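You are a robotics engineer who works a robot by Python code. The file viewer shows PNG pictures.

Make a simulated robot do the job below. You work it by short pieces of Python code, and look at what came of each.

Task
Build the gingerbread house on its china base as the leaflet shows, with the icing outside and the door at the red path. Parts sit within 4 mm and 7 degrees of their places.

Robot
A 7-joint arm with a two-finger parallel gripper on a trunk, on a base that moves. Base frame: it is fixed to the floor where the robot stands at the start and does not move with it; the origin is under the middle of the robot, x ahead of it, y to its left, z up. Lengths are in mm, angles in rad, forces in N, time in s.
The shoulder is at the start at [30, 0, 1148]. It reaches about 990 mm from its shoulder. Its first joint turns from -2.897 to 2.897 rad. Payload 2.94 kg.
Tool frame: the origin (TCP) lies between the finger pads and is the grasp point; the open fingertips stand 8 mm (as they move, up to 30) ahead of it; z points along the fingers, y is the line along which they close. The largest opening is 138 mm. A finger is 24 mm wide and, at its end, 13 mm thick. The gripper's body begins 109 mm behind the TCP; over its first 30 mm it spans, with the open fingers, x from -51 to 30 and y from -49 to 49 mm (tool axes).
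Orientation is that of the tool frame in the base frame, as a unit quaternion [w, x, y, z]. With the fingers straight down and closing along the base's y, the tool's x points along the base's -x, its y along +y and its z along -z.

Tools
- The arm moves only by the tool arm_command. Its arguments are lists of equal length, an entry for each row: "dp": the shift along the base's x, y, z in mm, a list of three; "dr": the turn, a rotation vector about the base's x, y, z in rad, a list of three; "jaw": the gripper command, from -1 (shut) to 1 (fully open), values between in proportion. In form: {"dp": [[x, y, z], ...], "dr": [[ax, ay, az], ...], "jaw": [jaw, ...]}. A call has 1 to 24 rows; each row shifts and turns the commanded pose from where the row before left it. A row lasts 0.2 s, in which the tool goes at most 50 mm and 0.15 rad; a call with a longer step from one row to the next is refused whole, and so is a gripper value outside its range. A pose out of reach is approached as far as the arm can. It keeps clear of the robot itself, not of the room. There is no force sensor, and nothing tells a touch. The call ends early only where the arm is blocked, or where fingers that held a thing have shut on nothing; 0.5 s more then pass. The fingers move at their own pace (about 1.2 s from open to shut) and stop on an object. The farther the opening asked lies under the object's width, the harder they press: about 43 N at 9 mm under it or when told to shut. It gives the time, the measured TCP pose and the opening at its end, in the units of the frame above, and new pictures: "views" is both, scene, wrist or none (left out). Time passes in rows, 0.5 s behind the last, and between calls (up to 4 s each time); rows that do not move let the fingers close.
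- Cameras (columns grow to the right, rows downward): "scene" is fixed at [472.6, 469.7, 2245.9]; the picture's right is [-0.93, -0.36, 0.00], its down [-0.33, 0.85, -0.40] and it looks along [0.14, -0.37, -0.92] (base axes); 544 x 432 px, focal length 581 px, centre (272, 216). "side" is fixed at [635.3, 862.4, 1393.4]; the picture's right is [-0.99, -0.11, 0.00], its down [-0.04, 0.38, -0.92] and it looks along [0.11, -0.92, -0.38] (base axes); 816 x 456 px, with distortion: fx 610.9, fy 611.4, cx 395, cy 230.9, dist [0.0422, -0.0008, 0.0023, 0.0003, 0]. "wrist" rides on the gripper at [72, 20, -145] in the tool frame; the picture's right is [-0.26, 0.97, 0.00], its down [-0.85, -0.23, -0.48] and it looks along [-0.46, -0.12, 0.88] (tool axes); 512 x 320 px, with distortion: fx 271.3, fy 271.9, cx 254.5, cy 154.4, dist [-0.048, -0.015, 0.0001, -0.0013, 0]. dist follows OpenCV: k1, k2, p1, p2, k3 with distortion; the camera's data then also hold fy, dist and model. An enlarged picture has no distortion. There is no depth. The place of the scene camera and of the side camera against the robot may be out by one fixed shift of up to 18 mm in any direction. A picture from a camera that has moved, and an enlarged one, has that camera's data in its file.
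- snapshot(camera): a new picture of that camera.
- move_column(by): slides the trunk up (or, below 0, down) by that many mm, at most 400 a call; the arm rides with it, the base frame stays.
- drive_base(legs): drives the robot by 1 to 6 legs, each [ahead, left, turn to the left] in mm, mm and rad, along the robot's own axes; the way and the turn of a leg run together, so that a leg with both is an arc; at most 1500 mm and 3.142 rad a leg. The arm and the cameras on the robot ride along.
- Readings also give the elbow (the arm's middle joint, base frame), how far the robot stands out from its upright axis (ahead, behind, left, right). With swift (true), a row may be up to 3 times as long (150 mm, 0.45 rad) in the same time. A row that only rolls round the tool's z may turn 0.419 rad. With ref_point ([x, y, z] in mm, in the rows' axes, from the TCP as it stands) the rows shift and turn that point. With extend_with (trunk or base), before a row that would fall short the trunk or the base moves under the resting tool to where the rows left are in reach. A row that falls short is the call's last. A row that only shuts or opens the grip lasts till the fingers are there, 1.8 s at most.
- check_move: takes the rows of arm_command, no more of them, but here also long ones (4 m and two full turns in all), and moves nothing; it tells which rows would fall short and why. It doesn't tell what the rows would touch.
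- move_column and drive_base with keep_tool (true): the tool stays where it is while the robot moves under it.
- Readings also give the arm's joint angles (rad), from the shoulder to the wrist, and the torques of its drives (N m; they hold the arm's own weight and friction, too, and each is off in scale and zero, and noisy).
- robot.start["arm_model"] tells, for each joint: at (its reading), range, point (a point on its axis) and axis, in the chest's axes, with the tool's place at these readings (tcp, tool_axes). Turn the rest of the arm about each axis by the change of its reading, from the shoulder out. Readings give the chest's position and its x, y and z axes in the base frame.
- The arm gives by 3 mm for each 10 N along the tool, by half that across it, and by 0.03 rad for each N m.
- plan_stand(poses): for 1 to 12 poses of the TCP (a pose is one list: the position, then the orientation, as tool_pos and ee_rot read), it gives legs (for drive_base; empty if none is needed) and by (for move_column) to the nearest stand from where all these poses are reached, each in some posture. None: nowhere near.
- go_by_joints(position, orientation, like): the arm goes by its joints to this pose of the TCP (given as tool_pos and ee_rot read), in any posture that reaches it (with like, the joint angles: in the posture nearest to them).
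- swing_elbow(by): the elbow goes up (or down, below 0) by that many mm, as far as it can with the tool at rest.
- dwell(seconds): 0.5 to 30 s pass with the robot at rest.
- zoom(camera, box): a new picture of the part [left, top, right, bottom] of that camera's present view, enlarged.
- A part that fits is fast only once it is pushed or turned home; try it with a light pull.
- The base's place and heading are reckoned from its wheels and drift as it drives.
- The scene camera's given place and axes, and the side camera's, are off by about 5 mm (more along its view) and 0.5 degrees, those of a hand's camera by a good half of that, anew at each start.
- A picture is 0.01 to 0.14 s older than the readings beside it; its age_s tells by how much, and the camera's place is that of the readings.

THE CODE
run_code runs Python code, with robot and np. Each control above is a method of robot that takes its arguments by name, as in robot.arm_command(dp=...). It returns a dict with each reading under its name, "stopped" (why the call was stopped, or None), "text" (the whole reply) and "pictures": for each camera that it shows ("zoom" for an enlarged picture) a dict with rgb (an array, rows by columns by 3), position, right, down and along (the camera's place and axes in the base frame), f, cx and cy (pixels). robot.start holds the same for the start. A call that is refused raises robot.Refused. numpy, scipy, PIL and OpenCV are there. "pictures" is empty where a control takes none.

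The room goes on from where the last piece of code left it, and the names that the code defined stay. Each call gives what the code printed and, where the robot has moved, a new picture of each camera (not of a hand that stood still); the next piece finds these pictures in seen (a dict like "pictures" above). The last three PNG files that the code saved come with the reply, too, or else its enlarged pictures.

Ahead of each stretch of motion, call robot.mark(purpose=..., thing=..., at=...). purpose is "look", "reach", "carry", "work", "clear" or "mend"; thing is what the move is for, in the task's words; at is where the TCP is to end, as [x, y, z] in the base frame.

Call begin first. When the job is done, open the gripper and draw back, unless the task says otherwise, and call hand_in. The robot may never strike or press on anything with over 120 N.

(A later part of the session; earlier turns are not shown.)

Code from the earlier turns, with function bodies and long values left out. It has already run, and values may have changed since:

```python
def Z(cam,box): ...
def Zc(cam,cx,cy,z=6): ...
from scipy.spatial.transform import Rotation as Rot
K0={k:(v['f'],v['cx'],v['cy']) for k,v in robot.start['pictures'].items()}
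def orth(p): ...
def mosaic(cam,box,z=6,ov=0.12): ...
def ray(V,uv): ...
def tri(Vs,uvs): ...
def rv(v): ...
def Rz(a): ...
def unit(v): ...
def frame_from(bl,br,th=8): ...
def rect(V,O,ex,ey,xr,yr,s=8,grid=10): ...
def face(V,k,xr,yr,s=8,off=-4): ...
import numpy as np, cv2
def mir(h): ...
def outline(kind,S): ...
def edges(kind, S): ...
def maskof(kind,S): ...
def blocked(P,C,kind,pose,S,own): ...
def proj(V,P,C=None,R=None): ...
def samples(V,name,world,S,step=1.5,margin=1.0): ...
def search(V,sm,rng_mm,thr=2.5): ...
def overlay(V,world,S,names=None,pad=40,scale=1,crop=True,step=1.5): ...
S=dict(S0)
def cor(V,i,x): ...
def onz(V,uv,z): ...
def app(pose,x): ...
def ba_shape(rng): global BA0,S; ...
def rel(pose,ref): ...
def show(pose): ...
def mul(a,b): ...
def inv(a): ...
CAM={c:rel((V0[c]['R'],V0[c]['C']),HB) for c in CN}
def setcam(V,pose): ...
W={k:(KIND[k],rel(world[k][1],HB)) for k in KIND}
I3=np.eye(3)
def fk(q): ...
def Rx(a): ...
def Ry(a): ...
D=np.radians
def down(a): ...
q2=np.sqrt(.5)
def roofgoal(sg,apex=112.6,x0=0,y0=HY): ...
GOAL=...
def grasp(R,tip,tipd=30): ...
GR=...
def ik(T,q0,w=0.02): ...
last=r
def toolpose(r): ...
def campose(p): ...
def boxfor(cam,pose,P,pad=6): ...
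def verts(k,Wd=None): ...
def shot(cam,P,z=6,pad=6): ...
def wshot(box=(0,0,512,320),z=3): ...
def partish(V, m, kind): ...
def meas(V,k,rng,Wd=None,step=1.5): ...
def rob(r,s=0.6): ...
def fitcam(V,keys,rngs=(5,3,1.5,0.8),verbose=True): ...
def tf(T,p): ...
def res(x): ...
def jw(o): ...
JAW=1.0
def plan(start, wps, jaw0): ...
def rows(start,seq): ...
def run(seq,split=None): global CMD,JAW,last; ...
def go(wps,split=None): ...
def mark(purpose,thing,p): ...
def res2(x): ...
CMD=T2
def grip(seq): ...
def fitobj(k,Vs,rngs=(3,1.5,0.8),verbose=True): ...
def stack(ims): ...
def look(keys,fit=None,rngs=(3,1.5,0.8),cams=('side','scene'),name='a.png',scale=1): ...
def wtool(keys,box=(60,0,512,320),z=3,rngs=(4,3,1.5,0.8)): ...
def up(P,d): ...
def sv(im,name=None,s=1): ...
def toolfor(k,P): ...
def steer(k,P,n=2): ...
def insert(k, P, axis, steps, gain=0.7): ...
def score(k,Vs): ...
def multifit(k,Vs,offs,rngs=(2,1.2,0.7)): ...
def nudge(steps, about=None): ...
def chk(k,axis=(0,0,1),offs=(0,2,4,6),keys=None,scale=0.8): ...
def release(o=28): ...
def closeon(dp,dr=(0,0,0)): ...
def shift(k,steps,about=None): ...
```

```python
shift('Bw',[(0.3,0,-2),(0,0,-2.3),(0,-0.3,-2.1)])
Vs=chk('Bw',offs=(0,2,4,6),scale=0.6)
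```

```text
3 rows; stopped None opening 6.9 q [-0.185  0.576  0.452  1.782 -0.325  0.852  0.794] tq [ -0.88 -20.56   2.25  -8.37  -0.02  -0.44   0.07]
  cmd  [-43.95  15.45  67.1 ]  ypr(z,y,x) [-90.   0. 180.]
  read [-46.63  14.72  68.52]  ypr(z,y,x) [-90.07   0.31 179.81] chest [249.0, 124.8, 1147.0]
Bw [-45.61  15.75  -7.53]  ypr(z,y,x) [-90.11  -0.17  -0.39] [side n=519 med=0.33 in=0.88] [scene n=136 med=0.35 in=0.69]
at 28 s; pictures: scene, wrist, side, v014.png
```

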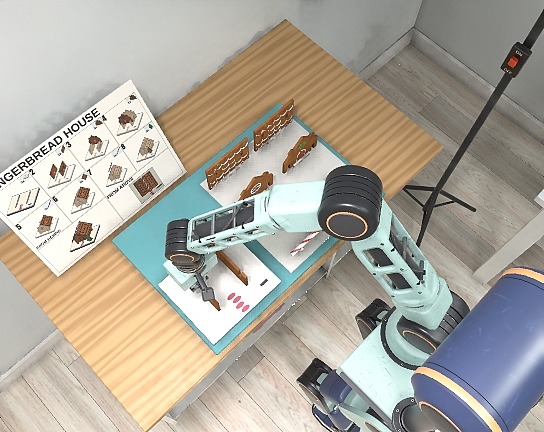

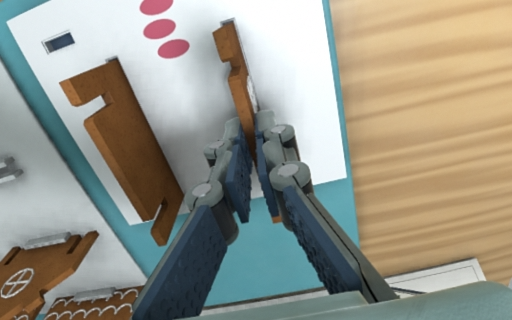

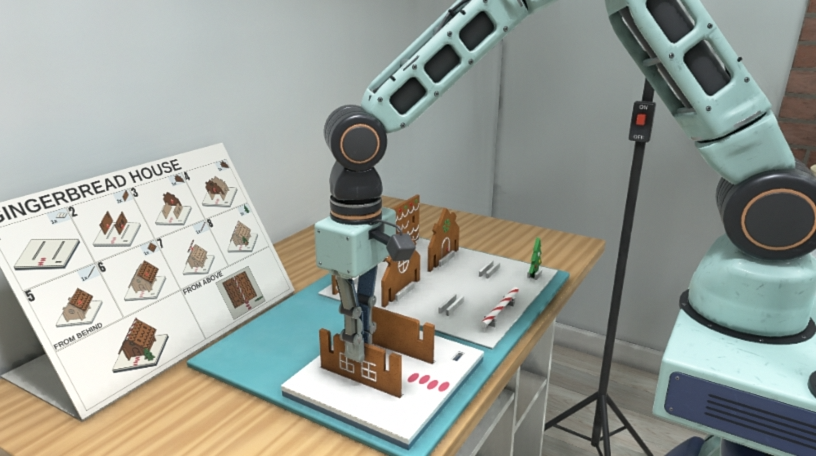

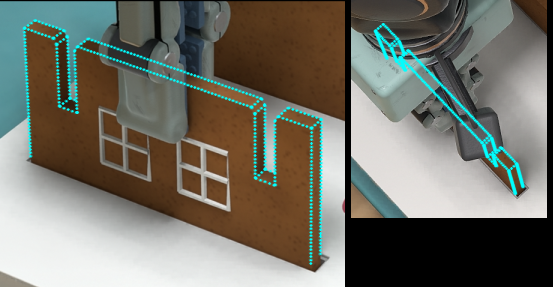

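```python
G=mul(W['GW'][1],GR['GW']);G=(down(180),G[1])
mark('clear','second side wall',CMD[1])
run(release())
mark('reach','back gable',G[1])
go([dict(p=CMD[1]+[0,0,26],v=25),dict(p=[CMD[1][0],CMD[1][1],140],r=35),dict(p=[G[1][0],G[1][1],178],R=G[0],r=35),dict(p=G[1]+[0,0,34]),dict(p=G[1],v=20,o=24)])
Vs=look(['A','Bw','base'],rngs=(3,2,1.2,0.7),scale=0.6)
T,V=wtool(['GW','GD','R1','R2','T']);print('in hand',show(rel(T,W['GW'][1])))
```

```text
1 rows; stopped None opening 27.9 q [-0.185  0.576  0.452  1.784 -0.325  0.852  0.794] tq [ -0.37 -21.04   2.49  -8.47   0.11   0.     0.01]
  cmd  [-43.95  15.45  67.1 ]  ypr(z,y,x) [-90.   0. 180.]
  read [-46.63  14.72  68.52]  ypr(z,y,x) [-90.07   0.31 179.81] chest [249.0, 124.8, 1147.0]
17 rows; stopped None opening 24.8 q [ 0.106  0.552  0.101  1.648 -0.073  0.949  1.606] tq [ -0.33 -23.21   1.11  -8.87   0.09  -0.16  -0.01]
  cmd  [223.25 109.97  99.21]  ypr(z,y,x) [180.   0. 180.]
  read [221.66 110.06 100.51]  ypr(z,y,x) [ 179.77    0.54 -179.79] chest [249.0, 124.7, 1147.5]
A [44.57 15.68 -7.74]  ypr(z,y,x) [90.15 -0.03  0.11] [side n=610 med=0.36 in=0.85] [scene n=609 med=0.23 in=0.94]
Bw [-45.52  15.77  -7.74]  ypr(z,y,x) [-90.07   0.    -0.11] [side n=621 med=0.35 in=0.85] [scene n=599 med=0.29 in=0.88]
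base [-0.17 -0.02  0.13]  ypr(z,y,x) [-0.01 -0.04  0.02] [side n=977 med=0.16 in=0.99] [scene n=1183 med=0.20 in=0.96]
cam fit n=1453 med=0.24 inl=0.89
tool [223.03 110.92  99.43]  ypr(z,y,x) [ 179.79    0.21 -179.88]
in hand [ -0.22   0.95 112.22]  ypr(z,y,x) [ 179.78    0.22 -179.77]
at 33 s; pictures: scene, wrist, side, v015.png
```

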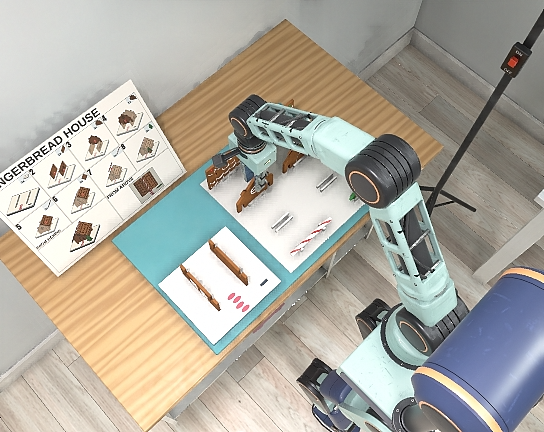

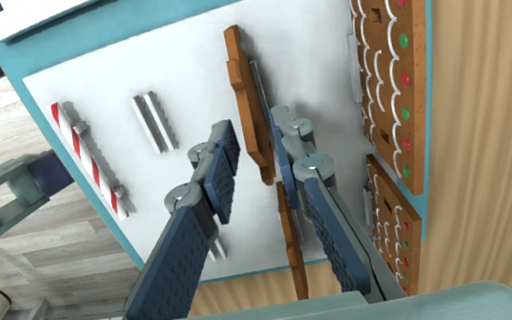

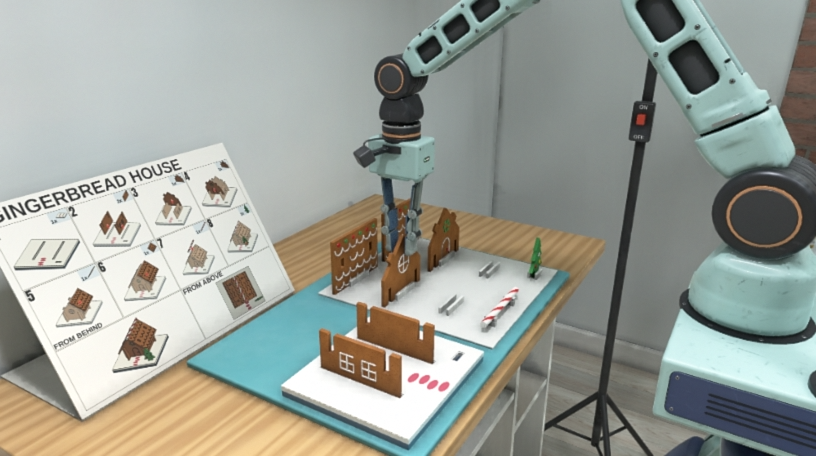

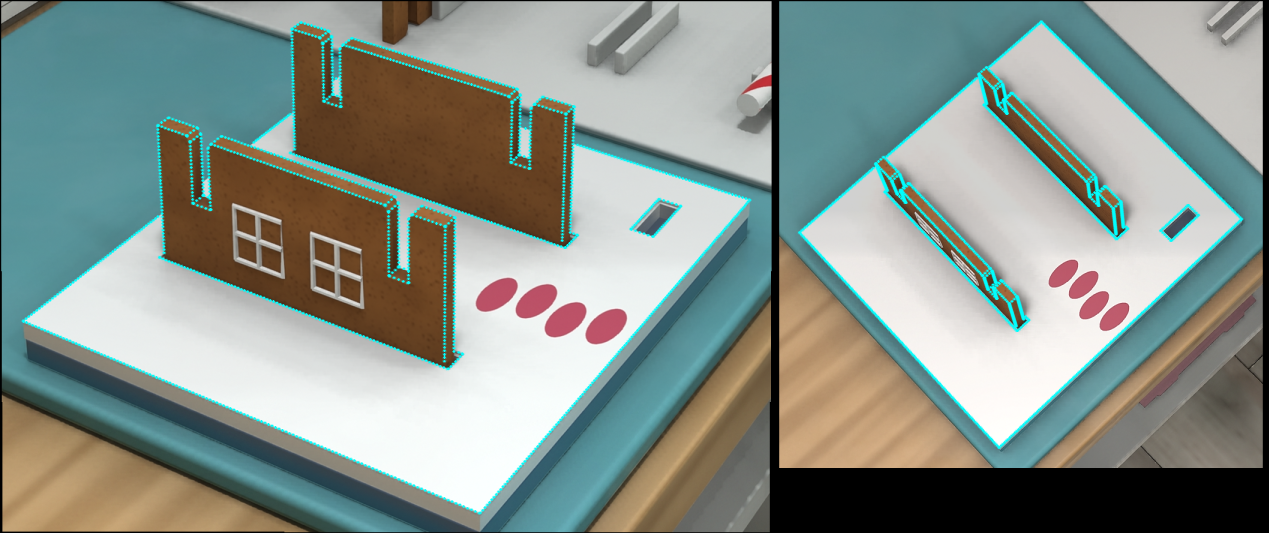

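```python
def closelift(dp,dr=(0,0,0),lift=18):
    p=CMD[1]+np.array(dp,float);R=rv(D(np.array(dr,float)))@CMD[0]
    run([(R,p,jw(17)),(R,p,-1.0)])
    assert 5<last['opening']<13
closelift((0,-0.8,0))
INH=(down(180),np.array([-0.2,0,112.2]))
GOAL['GW']=(Rz(D(180)),np.array([-0.55,60.72,0]));GOAL['GD']=(I3,np.array([-0.35,-29.28,0]))
H=mul(up(GOAL['GW'],66),INH);H=(H[0],H[1]+[1.0,-0.7,0])
mark('carry','back gable',mul(GOAL['GW'],INH)[1])
p=CMD[1]
sq=plan(CMD,[dict(p=p+[0,0,18],v=14),dict(p=[p[0]-15,p[1]-5,180],R=down(215),r=30),dict(p=[120,85,200],R=down(280),r=40),dict(p=H[1]+[0,0,16],R=H[0],r=10),dict(p=H[1],v=12)],JAW)
print(len(sq));run(sq,split=len(sq)-24 if len(sq)>24 else None)
W['GW']=('gable',up(GOAL['GW'],66))
Vs=look(['GW'],scale=0.8)
```

```text
2 rows; stopped None opening 7.0 q [ 0.106  0.55   0.101  1.651 -0.073  0.946  1.606] tq [ -0.37 -22.75   1.14  -9.49   0.1    0.     0.  ]
  cmd  [223.25 109.17  99.21]  ypr(z,y,x) [180.   0. 180.]
  read [221.4  108.95  99.61]  ypr(z,y,x) [ 179.77    0.54 -179.79] chest [249.1, 124.8, 1147.5]
26
2 rows; stopped None opening 7.0 q [ 0.108  0.52   0.106  1.637 -0.072  0.99   1.581] tq [ -0.55 -22.75   1.23  -9.85   0.13   0.1    0.03]
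  cmd  [222.67 108.97 119.65]  ypr(z,y,x) [-178.64    0.   -180.  ]
  read [219.85 108.25 119.71]  ypr(z,y,x) [-178.84    0.35 -179.91] chest [249.2, 124.7, 1147.5]
24 rows; stopped None opening 7.0 q [ 0.169  0.55   0.812  1.595 -0.419  1.175 -0.834] tq [ -0.03 -20.53   3.49  -9.48   0.15  -0.07   0.  ]
  cmd  [  0.65  60.02 178.2 ]  ypr(z,y,x) [ -0.   0. 180.]
  read [ -1.4   58.32 178.82]  ypr(z,y,x) [  -0.08    0.45 -179.85] chest [249.1, 124.8, 1147.0]
GW [-0.25 59.83 65.66]  ypr(z,y,x) [179.75  -0.01  -0.04] [side n=701 med=0.33 in=0.81] [scene n=716 med=0.22 in=0.91]
at 40 s; pictures: scene, wrist, side, v016.png
```

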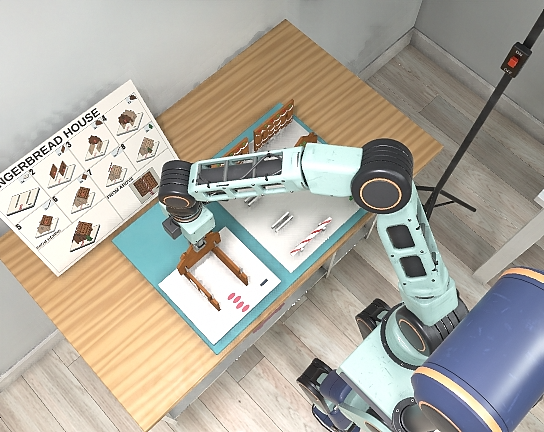

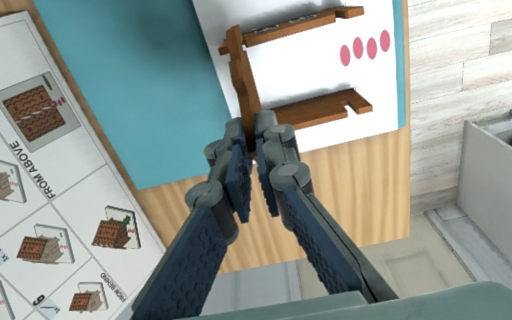

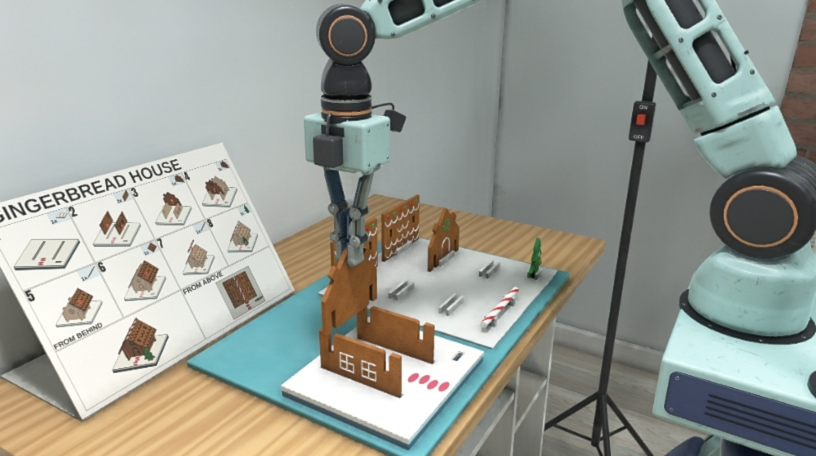

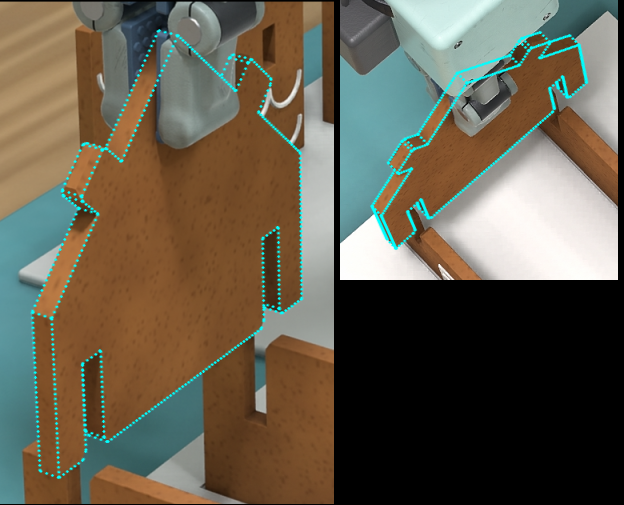

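```python
shift('GW',[(-0.3,0.8,-5,0,0,0.15),(0,0,-13),(0,0,-11),(0,0,-4.6)])
Vs=chk('GW',offs=(0,),scale=0.6)
```

```text
4 rows; stopped None opening 7.0 q [ 0.154  0.59   0.784  1.63  -0.45   1.105 -0.82 ] tq [ -0.51 -20.17   3.63  -9.64   0.11   0.11  -0.02]
  cmd  [  0.35  60.82 144.6 ]  ypr(z,y,x) [  0.15   0.   180.  ]
  read [ -0.07  61.45 146.22]  ypr(z,y,x) [  0.34   0.41 179.99] chest [249.2, 124.7, 1147.0]
GW [-0.02 61.93 33.14]  ypr(z,y,x) [-179.78    0.01    0.07] [side n=545 med=0.28 in=0.87] [scene n=636 med=0.18 in=0.91]
at 41 s; pictures: scene, wrist, side, v017.png
```

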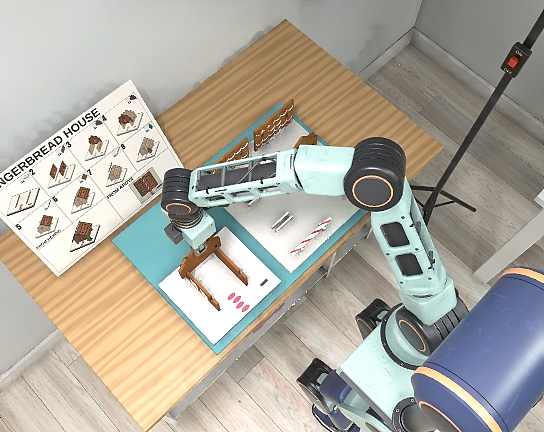

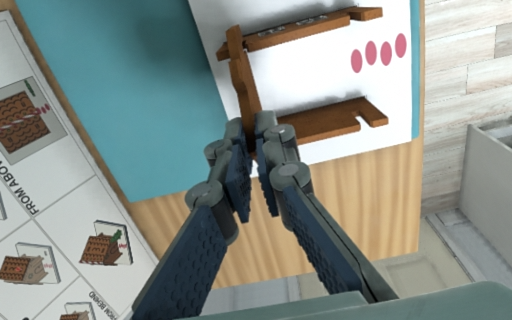

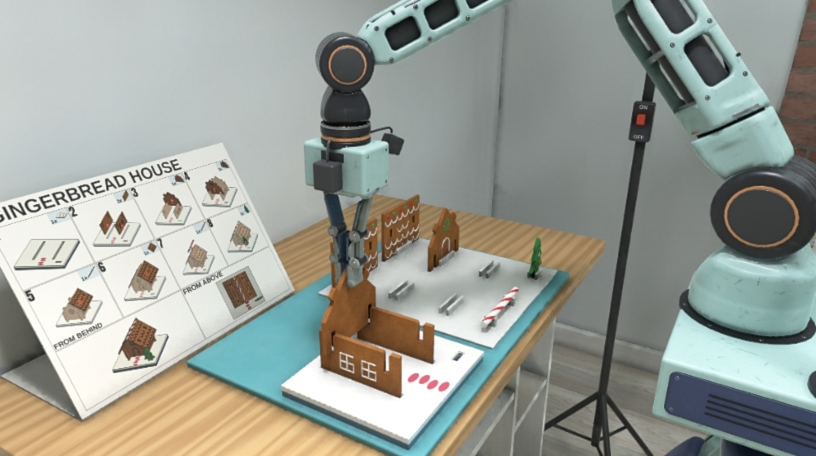

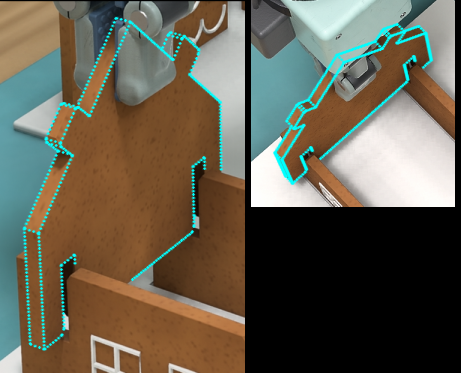

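```python
shift('GW',[(-0.5,-1.0,-1.5),(0,0,-2.5),(0,0,-3)])
Vs=chk('GW',offs=(0,2,4),scale=0.6)
z=W['GW'][1][1][2];e=GOAL['GW'][1]-W['GW'][1][1]
if z<27 and last['joint torques'][1]<-19:
    shift('GW',[(e[0]*.6,e[1]*.6,-6),(0,0,-8),(0,0,-7),(0,0,-z+21+1.5),(0,0,-1.6)]);Vs=chk('GW',offs=(0,2,4),keys=['GW','A','Bw'],scale=0.7)
```

```text
3 rows; stopped None opening 7.0 q [ 0.147  0.599  0.778  1.641 -0.457  1.089 -0.812] tq [ -0.75 -20.7    3.65  -8.95   0.07  -0.05   0.02]
  cmd  [ -0.15  59.82 137.6 ]  ypr(z,y,x) [  0.15   0.   180.  ]
  read [ -2.67  59.17 138.52]  ypr(z,y,x) [   0.34    0.35 -179.91] chest [249.2, 124.7, 1147.0]
GW [-1.45 61.03 25.9 ]  ypr(z,y,x) [-179.76    0.02    0.07] [side n=503 med=0.28 in=0.91] [scene n=601 med=0.18 in=0.91]
5 rows; stopped None opening 7.0 q [ 0.134  0.628  0.754  1.672 -0.483  1.031 -0.794] tq [ -1.06 -18.79   3.25  -8.2    0.01  -0.25   0.03]
  cmd  [  0.39  59.64 111.6 ]  ypr(z,y,x) [  0.15   0.   180.  ]
  read [ -1.2   58.85 114.22]  ypr(z,y,x) [   0.34    0.45 -179.85] chest [248.9, 124.8, 1147.1]
GW [-0.62 60.59  0.35]  ypr(z,y,x) [-179.77   -0.02    0.02] [side n=421 med=0.36 in=0.90] [scene n=477 med=0.24 in=0.90]
A [44.38 15.77 -7.81]  ypr(z,y,x) [90.02 -0.09  0.2 ] [side n=429 med=0.42 in=0.84] [scene n=435 med=0.33 in=0.85]
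Bw [-45.48  15.45  -7.71]  ypr(z,y,x) [-90.04  -0.     0.02] [side n=530 med=0.35 in=0.89] [scene n=494 med=0.17 in=0.90]
at 43 s; pictures: scene, wrist, side, v018.png, v019.png
```

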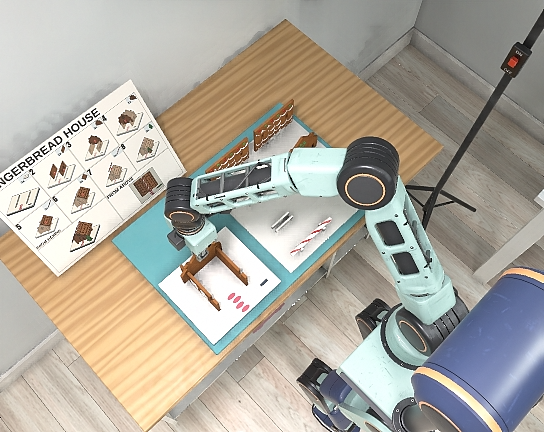

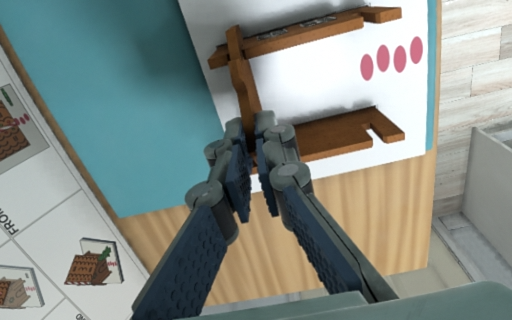

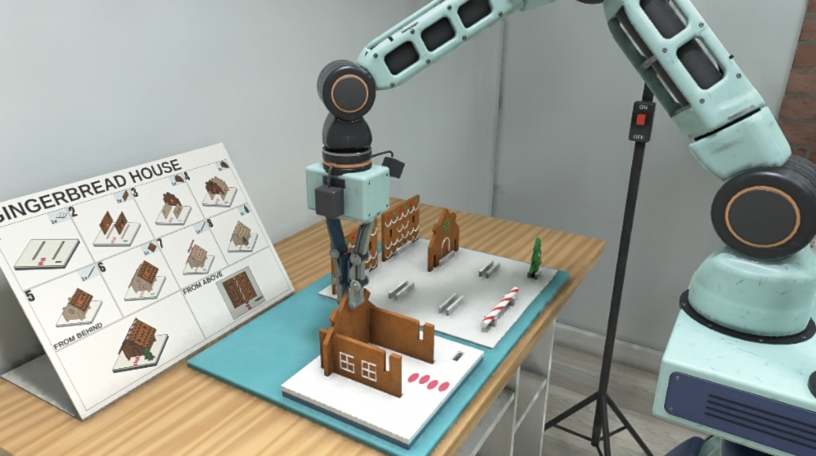

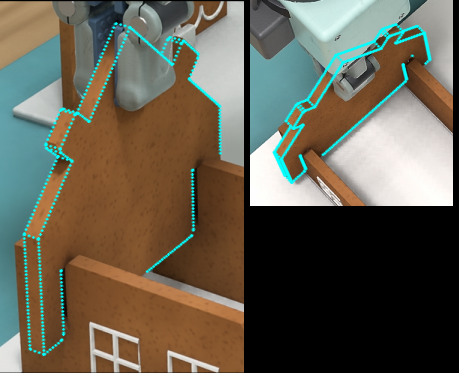

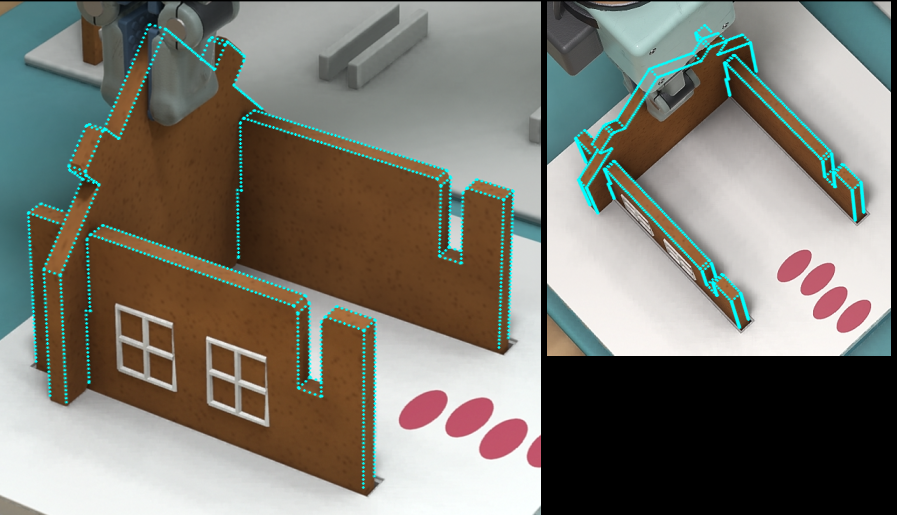

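```python
G=mul(W['GD'][1],GR['GD']);G=(down(0),G[1]+[0.7,1.0,0.3])
mark('clear','back gable',CMD[1])
run(release())
mark('reach','door gable',G[1])
go([dict(p=CMD[1]+[0,0,26],v=25),dict(p=[CMD[1][0],CMD[1][1],172],r=35),dict(p=[G[1][0],G[1][1],172],R=G[0],r=35),dict(p=G[1]+[0,0,32]),dict(p=G[1],v=20,o=24)])
Vs=look(['GW','A','Bw'],rngs=(3,2,1.2,0.7),scale=0.6)
T,V=wtool(['GD','R1','R2','T']);print('in hand',show(rel(T,W['GD'][1])))
```

```text
1 rows; stopped None opening 28.1 q [ 0.134  0.628  0.754  1.674 -0.483  1.03  -0.792] tq [ -0.39 -21.07   3.75  -8.47   0.09  -0.07   0.02]
  cmd  [  0.39  59.64 111.6 ]  ypr(z,y,x) [  0.15   0.   180.  ]
  read [ -1.86  59.32 112.42]  ypr(z,y,x) [   0.34    0.45 -179.85] chest [249.0, 124.8, 1147.0]
15 rows; stopped None opening 23.9 q [ 0.787  0.726  0.677  1.515 -0.485  1.079 -1.564] tq [ -0.47 -24.25   3.65  -8.38   0.06  -0.12   0.04]
  cmd  [388.06 111.    99.43]  ypr(z,y,x) [  0.   0. 180.]
  read [385.17 110.82 101.5 ]  ypr(z,y,x) [ -0.08   0.38 179.83] chest [249.0, 125.1, 1149.2]
GW [-0.65 60.59  0.37]  ypr(z,y,x) [-179.77   -0.02   -0.07] [side n=489 med=0.32 in=0.88] [scene n=624 med=0.25 in=0.89]
A [44.32 15.68 -7.78]  ypr(z,y,x) [89.98 -0.03  0.22] [side n=448 med=0.37 in=0.89] [scene n=463 med=0.29 in=0.92]
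Bw [-45.44  15.49  -7.7 ]  ypr(z,y,x) [-90.02   0.01   0.05] [side n=501 med=0.34 in=0.89] [scene n=479 med=0.21 in=0.88]
cam fit n=1090 med=0.34 inl=0.87
tool [387.69 111.32  99.62]  ypr(z,y,x) [ -0.06   0.12 179.82]
in hand [  0.33   1.33 112.49]  ypr(z,y,x) [ -0.07   0.12 179.73]
at 48 s; pictures: scene, wrist, side, v020.png
```

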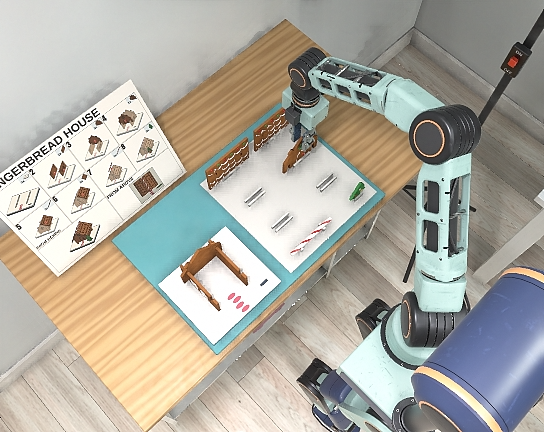

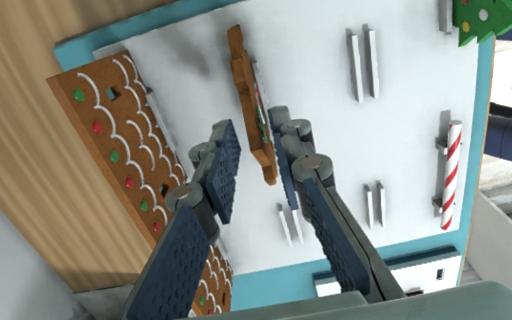

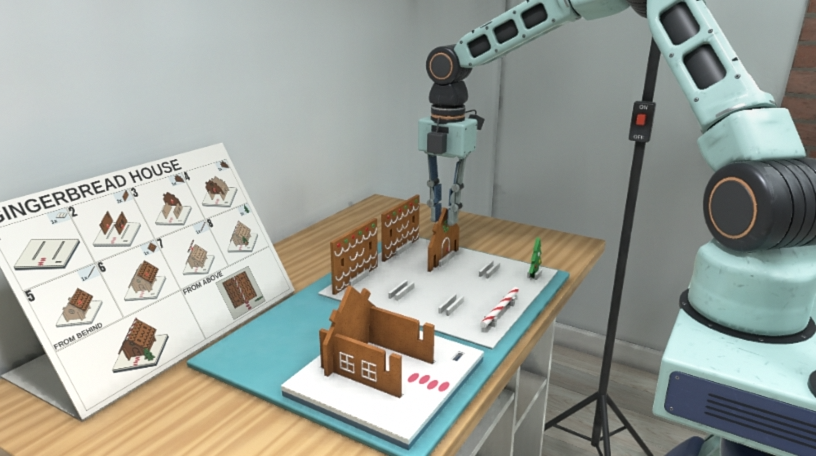

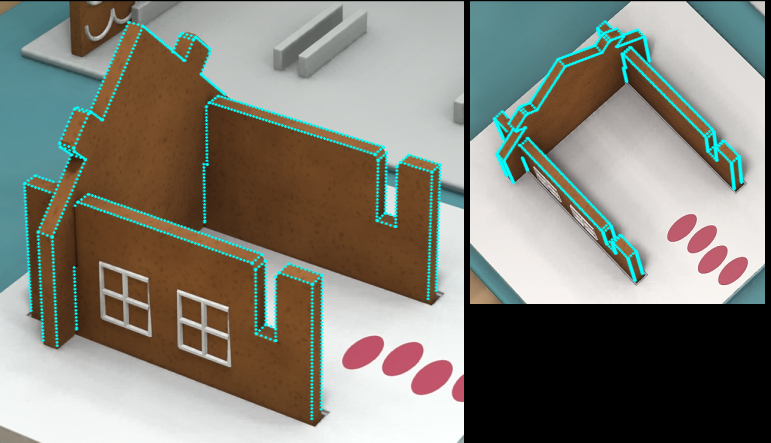

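```python
closelift((0,-1.3,0))
INH=(down(0),np.array([0.3,0,112.5]))
GOAL['GD']=(Rz(D(0.1)),np.array([-0.62,-29.42,0.3]))
H=mul(up(GOAL['GD'],66),INH);H=(H[0],H[1]+[0.8,-0.3,0])
mark('carry','door gable',mul(GOAL['GD'],INH)[1])
p=CMD[1]
go([dict(p=p+[0,0,18],v=14),dict(p=[p[0],p[1],175],r=35),dict(p=[130,5,203]),dict(p=[H[1][0],H[1][1],203],R=H[0],r=20),dict(p=H[1],v=12)])
W['GD']=('gable',up(GOAL['GD'],66))
Vs=look(['GD'],scale=0.7)
```

```text
2 rows; stopped None opening 7.0 q [ 0.791  0.721  0.677  1.522 -0.485  1.075 -1.564] tq [ -0.47 -23.21   3.8   -9.18   0.07   0.     0.  ]
  cmd  [388.06 109.7   99.43]  ypr(z,y,x) [  0.   0. 180.]
  read [385.78 109.01 100.  ]  ypr(z,y,x) [ -0.08   0.38 179.83] chest [249.0, 125.1, 1149.2]
16 rows; stopped None opening 6.7 q [ 0.274  0.342  0.918  1.883 -0.305  1.065 -0.798] tq [ -0.54 -14.13   2.62  -9.83   0.07   0.02   0.01]
  cmd  [  0.48 -29.72 178.8 ]  ypr(z,y,x) [  0.1   0.  180. ]
  read [ -0.78 -30.14 179.92]  ypr(z,y,x) [ -0.08   0.38 179.83] chest [248.9, 125.2, 1149.0]
GD [ -0.82 -28.35  66.95]  ypr(z,y,x) [-0.13  0.02  0.39] [side n=670 med=0.24 in=0.86] [scene n=604 med=0.21 in=0.94]
at 52 s; pictures: scene, wrist, side, v021.png
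```

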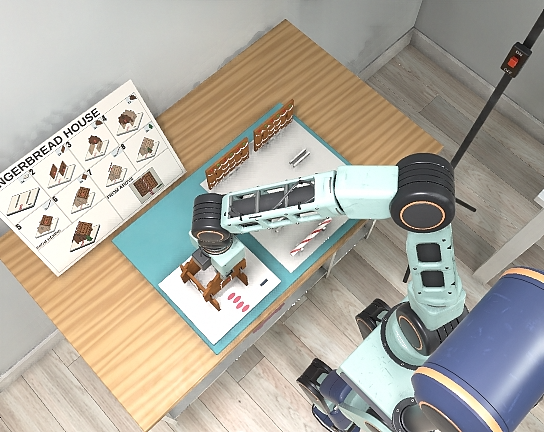

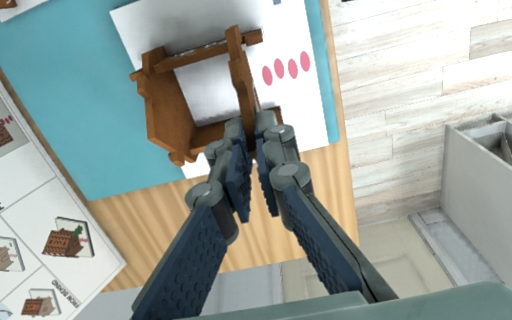

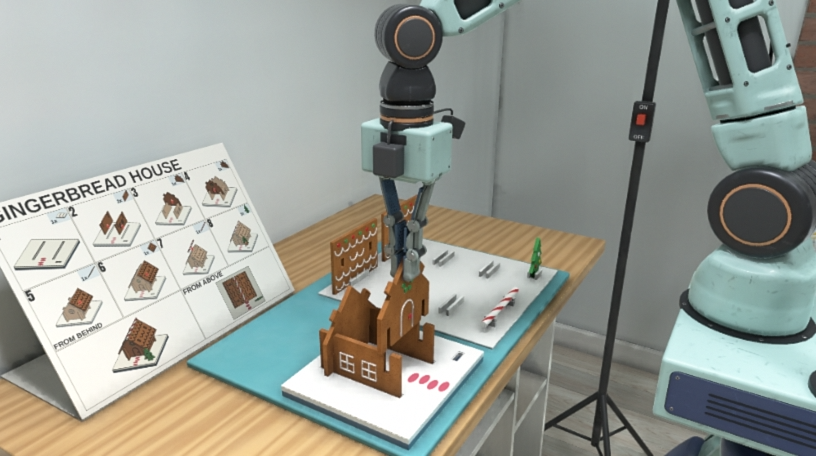

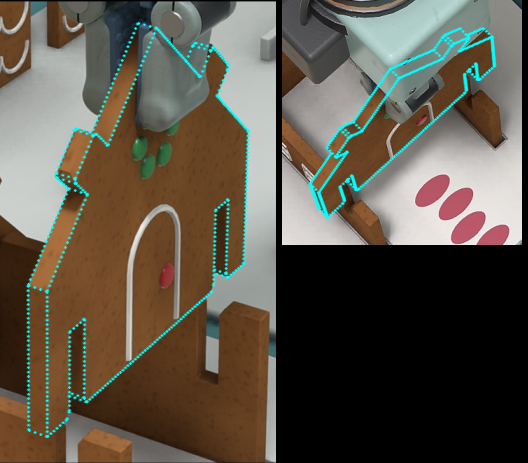

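```python
shift('GD',[(0.2,-0.9,-5,-0.15,0,0.1),(0,0,-14),(0,0,-11),(0,0,-4.6)])
Vs=chk('GD',offs=(0,),scale=0.5);t2=last['joint torques'][1]
e=GOAL['GD'][1]-W['GD'][1][1];z=W['GD'][1][1][2]
assert np.abs(e[:2]).max()<1.8 and z<35
shift('GD',[(e[0]*.7,e[1]*.7,-1.5),(0,0,-2.5),(0,0,26-z+4)])
Vs=chk('GD',offs=(0,2,4),scale=0.5)
z=W['GD'][1][1][2];e=GOAL['GD'][1]-W['GD'][1][1]
if z<27.3 and last['joint torques'][1]<t2+1.6:
    shift('GD',[(e[0]*.6,e[1]*.6,-6),(0,0,-8),(0,0,-7),(0,0,-z+21+1.8),(0,0,-1.6)]);Vs=chk('GD',offs=(0,2,4),keys=['GD','GW','A','Bw'],scale=0.7)
```

```text
4 rows; stopped None opening 6.7 q [ 0.26   0.4    0.908  1.934 -0.372  0.984 -0.744] tq [ -0.2  -15.67   3.23  -8.75   0.16  -0.16  -0.03]
  cmd  [  0.68 -30.32 144.2 ]  ypr(z,y,x) [  0.2    0.   179.85]
  read [ -0.31 -29.48 144.92]  ypr(z,y,x) [ -0.08   0.28 179.77] chest [249.1, 125.0, 1148.9]
GD [  0.87 -28.95  31.97]  ypr(z,y,x) [-0.08 -0.06  0.22] [side n=496 med=0.28 in=0.85] [scene n=509 med=0.14 in=0.91]
3 rows; stopped None opening 6.7 q [ 0.248  0.41   0.901  1.941 -0.382  0.972 -0.733] tq [ -0.23 -15.4    2.93  -8.52   0.08  -0.1    0.  ]
  cmd  [ -0.36 -30.65 138.23]  ypr(z,y,x) [  0.2    0.   179.85]
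  read [ -2.27 -31.69 140.02]  ypr(z,y,x) [ -0.08   0.38 179.83] chest [249.0, 125.2, 1148.9]
GD [ -1.1  -29.37  26.38]  ypr(z,y,x) [-0.09 -0.02  0.28] [side n=515 med=0.26 in=0.85] [scene n=503 med=0.13 in=0.91]
5 rows; stopped None opening 6.7 q [ 0.216  0.45   0.864  1.972 -0.426  0.911 -0.698] tq [  0.21 -14.95   2.79  -8.51   0.05  -0.09  -0.02]
  cmd  [ -0.07 -30.68 112.05]  ypr(z,y,x) [  0.2    0.   179.85]
  read [ -1.45 -31.32 113.32]  ypr(z,y,x) [ -0.08   0.28 179.77] chest [248.9, 125.2, 1149.0]
GD [ -0.47 -30.11   0.48]  ypr(z,y,x) [-0.09 -0.02  0.25] [side n=393 med=0.33 in=0.90] [scene n=376 med=0.17 in=0.89]
GW [-0.58 60.59  0.42]  ypr(z,y,x) [-179.83    0.01   -0.78] [side n=494 med=0.28 in=0.91] [scene n=329 med=0.16 in=0.90]
A [44.53 14.53 -7.81]  ypr(z,y,x) [89.75  0.13  0.21] [side n=281 med=0.19 in=0.98] [scene n=185 med=0.15 in=0.92]
Bw [-45.51  14.92  -7.66]  ypr(z,y,x) [-90.15   0.01   0.02] [side n=422 med=0.31 in=0.95] [scene n=405 med=0.18 in=0.96]
at 55 s; pictures: scene, wrist, side, v022.png, v023.png, v024.png
```

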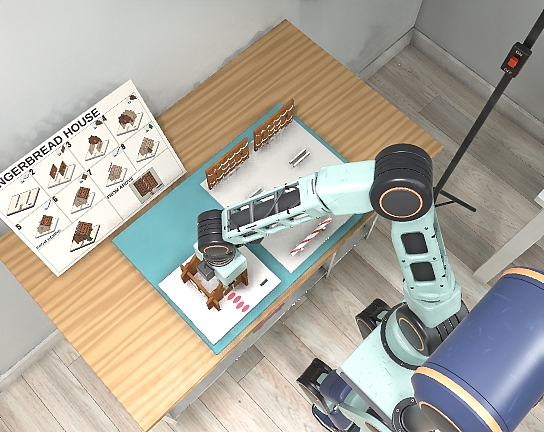

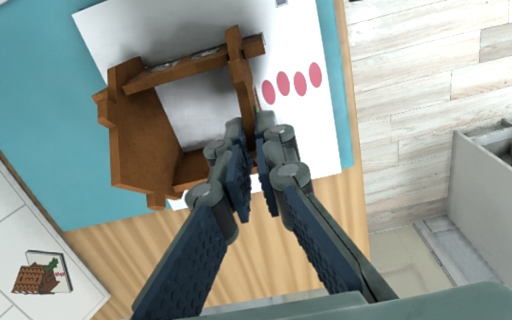

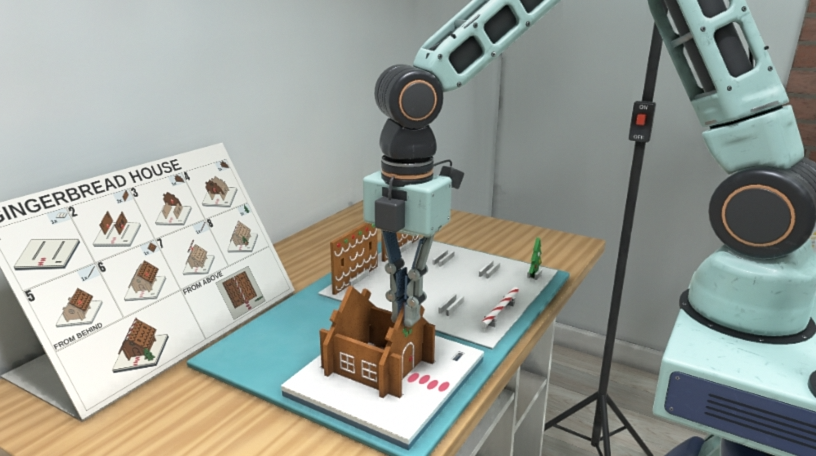

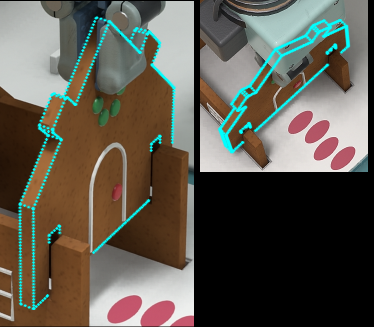

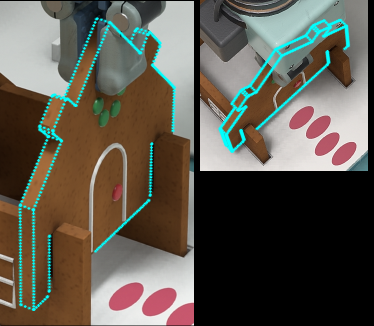

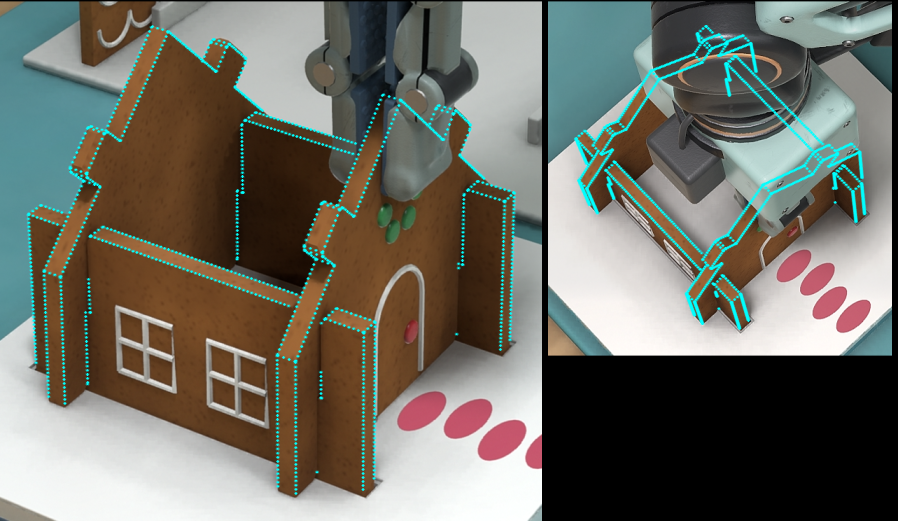

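```python
GR['R2']=grasp(down(0),(0,0,72))
G=mul(W['R2'][1],GR['R2']);G=(down(0),G[1]+[0.5,0,0])
mark('clear','door gable',CMD[1])
run(release())
mark('reach','first roof panel',G[1])
go([dict(p=CMD[1]+[0,0,26],v=25),dict(p=[CMD[1][0],CMD[1][1],178],r=30),dict(p=[G[1][0],G[1][1],160],R=G[0],r=30),dict(p=G[1]+[0,0,32]),dict(p=G[1],v=20,o=24)])
Vs=look(['GD','GW','A','Bw'],rngs=(2,1.2,0.7),scale=0.7)
T,V=wtool(['R1','R2','T']);print('in hand',show(rel(T,W['R2'][1])))
```

```text
1 rows; stopped None opening 27.8 q [ 0.218  0.45   0.866  1.97  -0.426  0.911 -0.698] tq [ -0.47 -15.93   3.08  -8.18   0.08  -0.01   0.01]
  cmd  [ -0.07 -30.68 112.05]  ypr(z,y,x) [  0.2    0.   179.85]
  read [ -1.31 -31.15 113.22]  ypr(z,y,x) [ -0.08   0.38 179.83] chest [248.9, 125.2, 1148.9]
17 rows; stopped None opening 24.3 q [ 0.595  1.007  0.668  1.009 -0.572  1.293 -1.585] tq [ -0.63 -29.88   3.66  -8.72   0.02  -0.11   0.03]
  cmd  [387.84 210.15  89.16]  ypr(z,y,x) [  0.   0. 180.]
  read [386.81 210.52  90.1 ]  ypr(z,y,x) [  0.02   0.28 179.77] chest [249.0, 125.2, 1149.2]
GD [ -0.23 -29.98   0.3 ]  ypr(z,y,x) [-0.13  0.07 -0.03] [side n=437 med=0.40 in=0.90] [scene n=564 med=0.19 in=0.84]
GW [-0.64 60.53  0.39]  ypr(z,y,x) [-179.86   -0.02   -0.76] [side n=485 med=0.33 in=0.91] [scene n=629 med=0.24 in=0.90]
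A [44.5  14.62 -7.8 ]  ypr(z,y,x) [89.85  0.01  0.09] [side n=302 med=0.28 in=0.99] [scene n=387 med=0.23 in=0.94]
Bw [-45.47  14.95  -7.71]  ypr(z,y,x) [-90.14   0.02   0.05] [side n=439 med=0.30 in=0.91] [scene n=418 med=0.20 in=0.95]
cam fit n=657 med=0.47 inl=0.74
tool [388.82 210.69  88.05]  ypr(z,y,x) [  0.01  -0.24 179.79]
in hand [  1.47   0.55 100.89]  ypr(z,y,x) [  0.03  -0.24 179.77]
at 60 s; pictures: scene, wrist, side, v025.png
```

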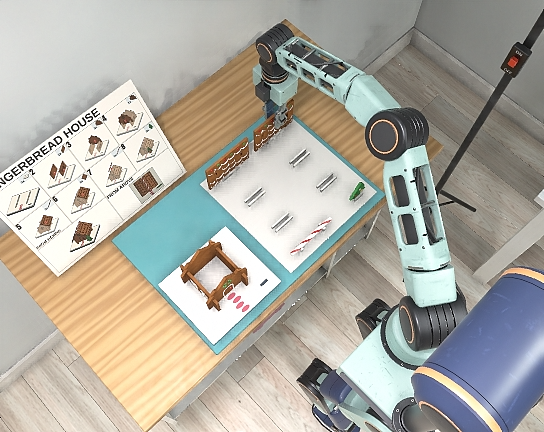

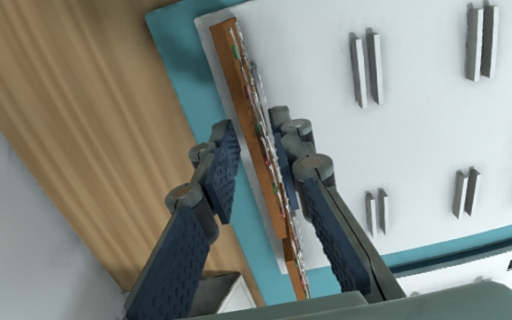

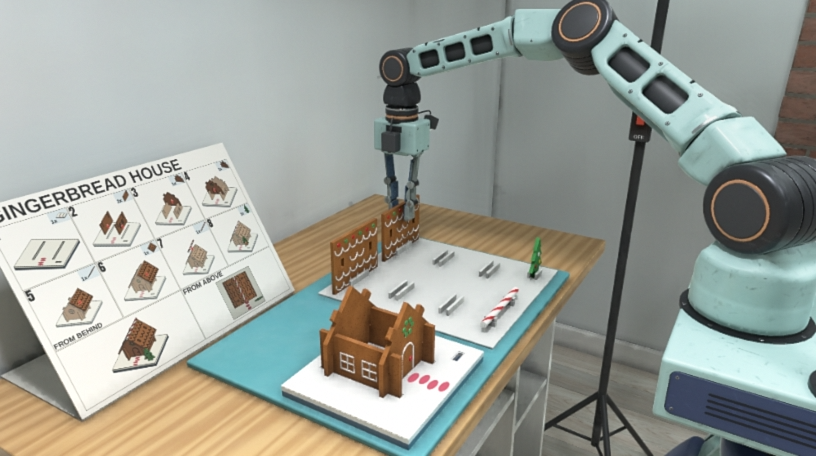

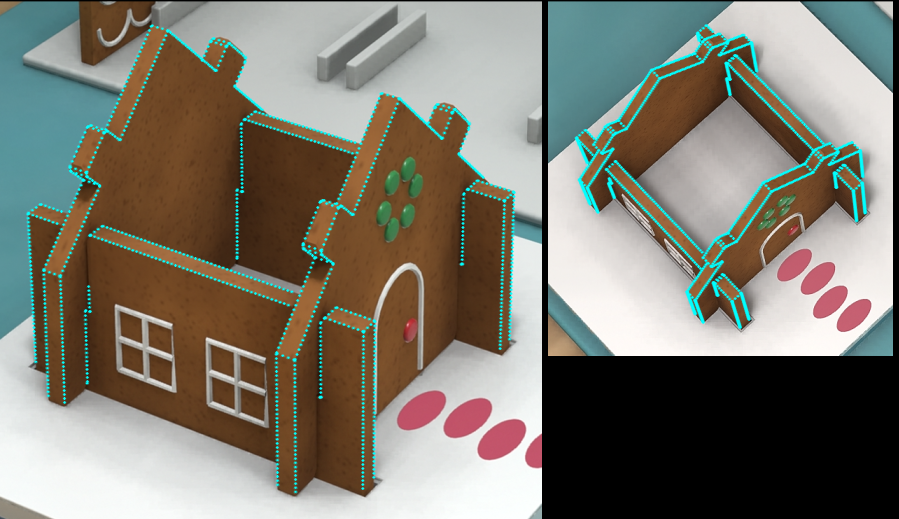

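```python
from scipy.spatial import cKDTree
def tabpt(k,sg,n=3.5):
    s_=(S['t1']+S['t2'])/2;c=[tf(W[k][1],[e*(s_+n)*q2,0,S['gA']+(n-s_)*q2]) for e in(-1,1)]
    return max(c,key=lambda p:sg*p[0])
def roofseat(sg):
    a,b=tabpt('GD',sg),tabpt('GW',sg);x=unit(b-a)*sg
    y=-np.array([sg*q2,0,q2]);y=unit(y-x*(y@x));R=np.array([x,y,np.cross(x,y)]).T
    print('tabs',a,b,np.linalg.norm(a-b));return R,(a+b)/2-R[:,2]*(S['r1']+S['r2'])/2
GOAL['R2']=roofseat(-1);print(show(GOAL['R2']))
def boxpts(lo,hi,st=3.):
    g=[np.linspace(l,h,max(2,int((h-l)/st)+1)) for l,h in zip(lo,hi)];P=np.stack(np.meshgrid(*g,indexing='ij'),-1).reshape(-1,3)
    return P[(np.isclose(P,lo)|np.isclose(P,hi)).any(1)]
_cl={}
def cloud(kind):
    if kind not in _cl:
        if kind=='base': _cl[kind]=boxpts((-110,-100,-16),(110,100,0),3)
        elif isinstance(kind,tuple): _cl[kind]=boxpts(*kind,2)
        else:
            m=maskof(kind,S)[0];zz,xx=np.nonzero(m[::15,::15]);P=[np.c_[xx*1.5-80,np.full(len(xx),y),zz*1.5-5] for y in(-3.5,0,3.5)]
            for a,b,_,_ in edges(kind,S): P.append(np.linspace(a,b,int(np.linalg.norm(b-a))+2))
            _cl[kind]=np.vstack(P)
    return _cl[kind]
def handpts(o):
    h=max(o,7)/2;P=[]
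    for sg in(-1,1):
        for lo,hi in[((-12,h,0),(12,h+13,30)),((-13.5,h,-56),(13.5,h+23,1)),((-13,20,-110),(13,max(42,h+23),-56))]:
            P.append(boxpts(lo,hi,2)*[1,sg,1])
    P+=[boxpts((-51,-49,-175),(30,49,-109),6),boxpts((55,0,-175),(100,42,-130),6),boxpts((-42,-42,-315),(42,42,-175),8)]
    return np.vstack(P)
LEAF=np.array([tri([setcam(dict(Vs0),CAM[c]) for c,Vs0 in(('scene',dict(f=K0['scene'][0],cx=272,cy=216)),('side',dict(f=K0['side'][0],cx=395,cy=230.9)))],u) for u in[[(186.5,172),(294.5,290)],[(131,80),(222.5,143)],[(58,276),(87,415)]]]);print(LEAF)
uu,vv=np.meshgrid(np.linspace(0,1,60),np.linspace(0,1,80));LP=LEAF[0]+uu.reshape(-1,1)*(LEAF[1]-LEAF[0])+vv.reshape(-1,1)*(LEAF[2]-LEAF[0])
W['candy']=(((-70,-5.5,-5.5),(70,5.5,5.5)),(I3,np.array([245.3,-70,2.7])))
def clearance(seq,held=None,inh=None,start=None,sub=3):
    P=[LP];L=['leaf']*len(LP)
    for k,(kd,ps) in W.items():
        if k in(held,'h'+str(held)): continue
        c=tf(ps,cloud(kd));P.append(c);L+=[k]*len(c)
    tr=cKDTree(np.vstack(P));prev=start or CMD;out=[]
    for R,p,j in seq:
        d=Rot.from_matrix(R@prev[0].T).as_rotvec();bh=(99,'');bp=(99,'');hp=handpts((j+1)*69)
        for f in np.arange(1,sub+1)/sub:
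            T=(rv(d*f)@prev[0],prev[1]+(p-prev[1])*f)
            dd,ii=tr.query(tf(T,hp),distance_upper_bound=60);i=dd.argmin()
            if dd[i]<bh[0]: bh=(dd[i],L[ii[i]])
            if held:
                dd,ii=tr.query(tf(mul(T,inv(inh)),cloud(W[held][0])[::3]),distance_upper_bound=60);i=dd.argmin()
                if dd[i]<bp[0]: bp=(dd[i],L[ii[i]])
        out.append('%.0f%s'%bh+('/%.0f%s'%bp if held else ''));prev=(R,p)
    print(len(seq),'rows:',' '.join(out))
def along(P,v): return (P[0],P[1]+np.array(v,float))
NL=np.array([-q2,0,q2]);NR=np.array([q2,0,q2])
INH=(down(0),np.array([1.0,0,101.3]))
H=mul(along(GOAL['R2'],NL*17),INH);print(show(H))
p=CMD[1]+[0,-0.5,0]
def slerp(A,B,f): return rv(Rot.from_matrix(B@A.T).as_rotvec()*f)@A
wps=[dict(p=p+[0,0,18],v=14),dict(p=p+[0,-15,70],R=down(-3),r=25),dict(p=[260,90,205],R=slerp(down(0),H[0],0.5),r=50),dict(p=[90,15,212],R=H[0],r=40),dict(p=[5,15,200],r=30),dict(p=H[1]+NL*30,r=20),dict(p=H[1],v=12)]
sq=plan((CMD[0],p),wps,-1.0);clearance(sq,'R2',INH)
print(robot.check_move(**rows(CMD,sq))['text'])
```

```text
tabs [-36.369 -29.855  81.628] [-36.847  59.374  81.688] 89.22972173362274
[-74.55  14.58  43.72]  ypr(z,y,x) [-89.69   0.04 -45.  ]
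[[ 146.706  296.601  -24.537]
 [ 146.482  444.737  235.086]
 [-271.468  298.334  -24.616]]
[-14.93  13.92 127.37]  ypr(z,y,x) [-89.69   0.04 135.  ]
22 rows: 99/24R1 99/24R1 99/23R1 99/16R1 99/19R1 99/33R1 99/47R1 99/99 99/99 99/99 99/99 99/99 99/99 99/46GW 99/35GW 99/21GD 99/29GW 48GW/36GW 37GD/35GD 31GD/26GD 27GD/15GD 27GD/6GW
every row is in reach
at 60 s; pictures: scene, wrist, side
```

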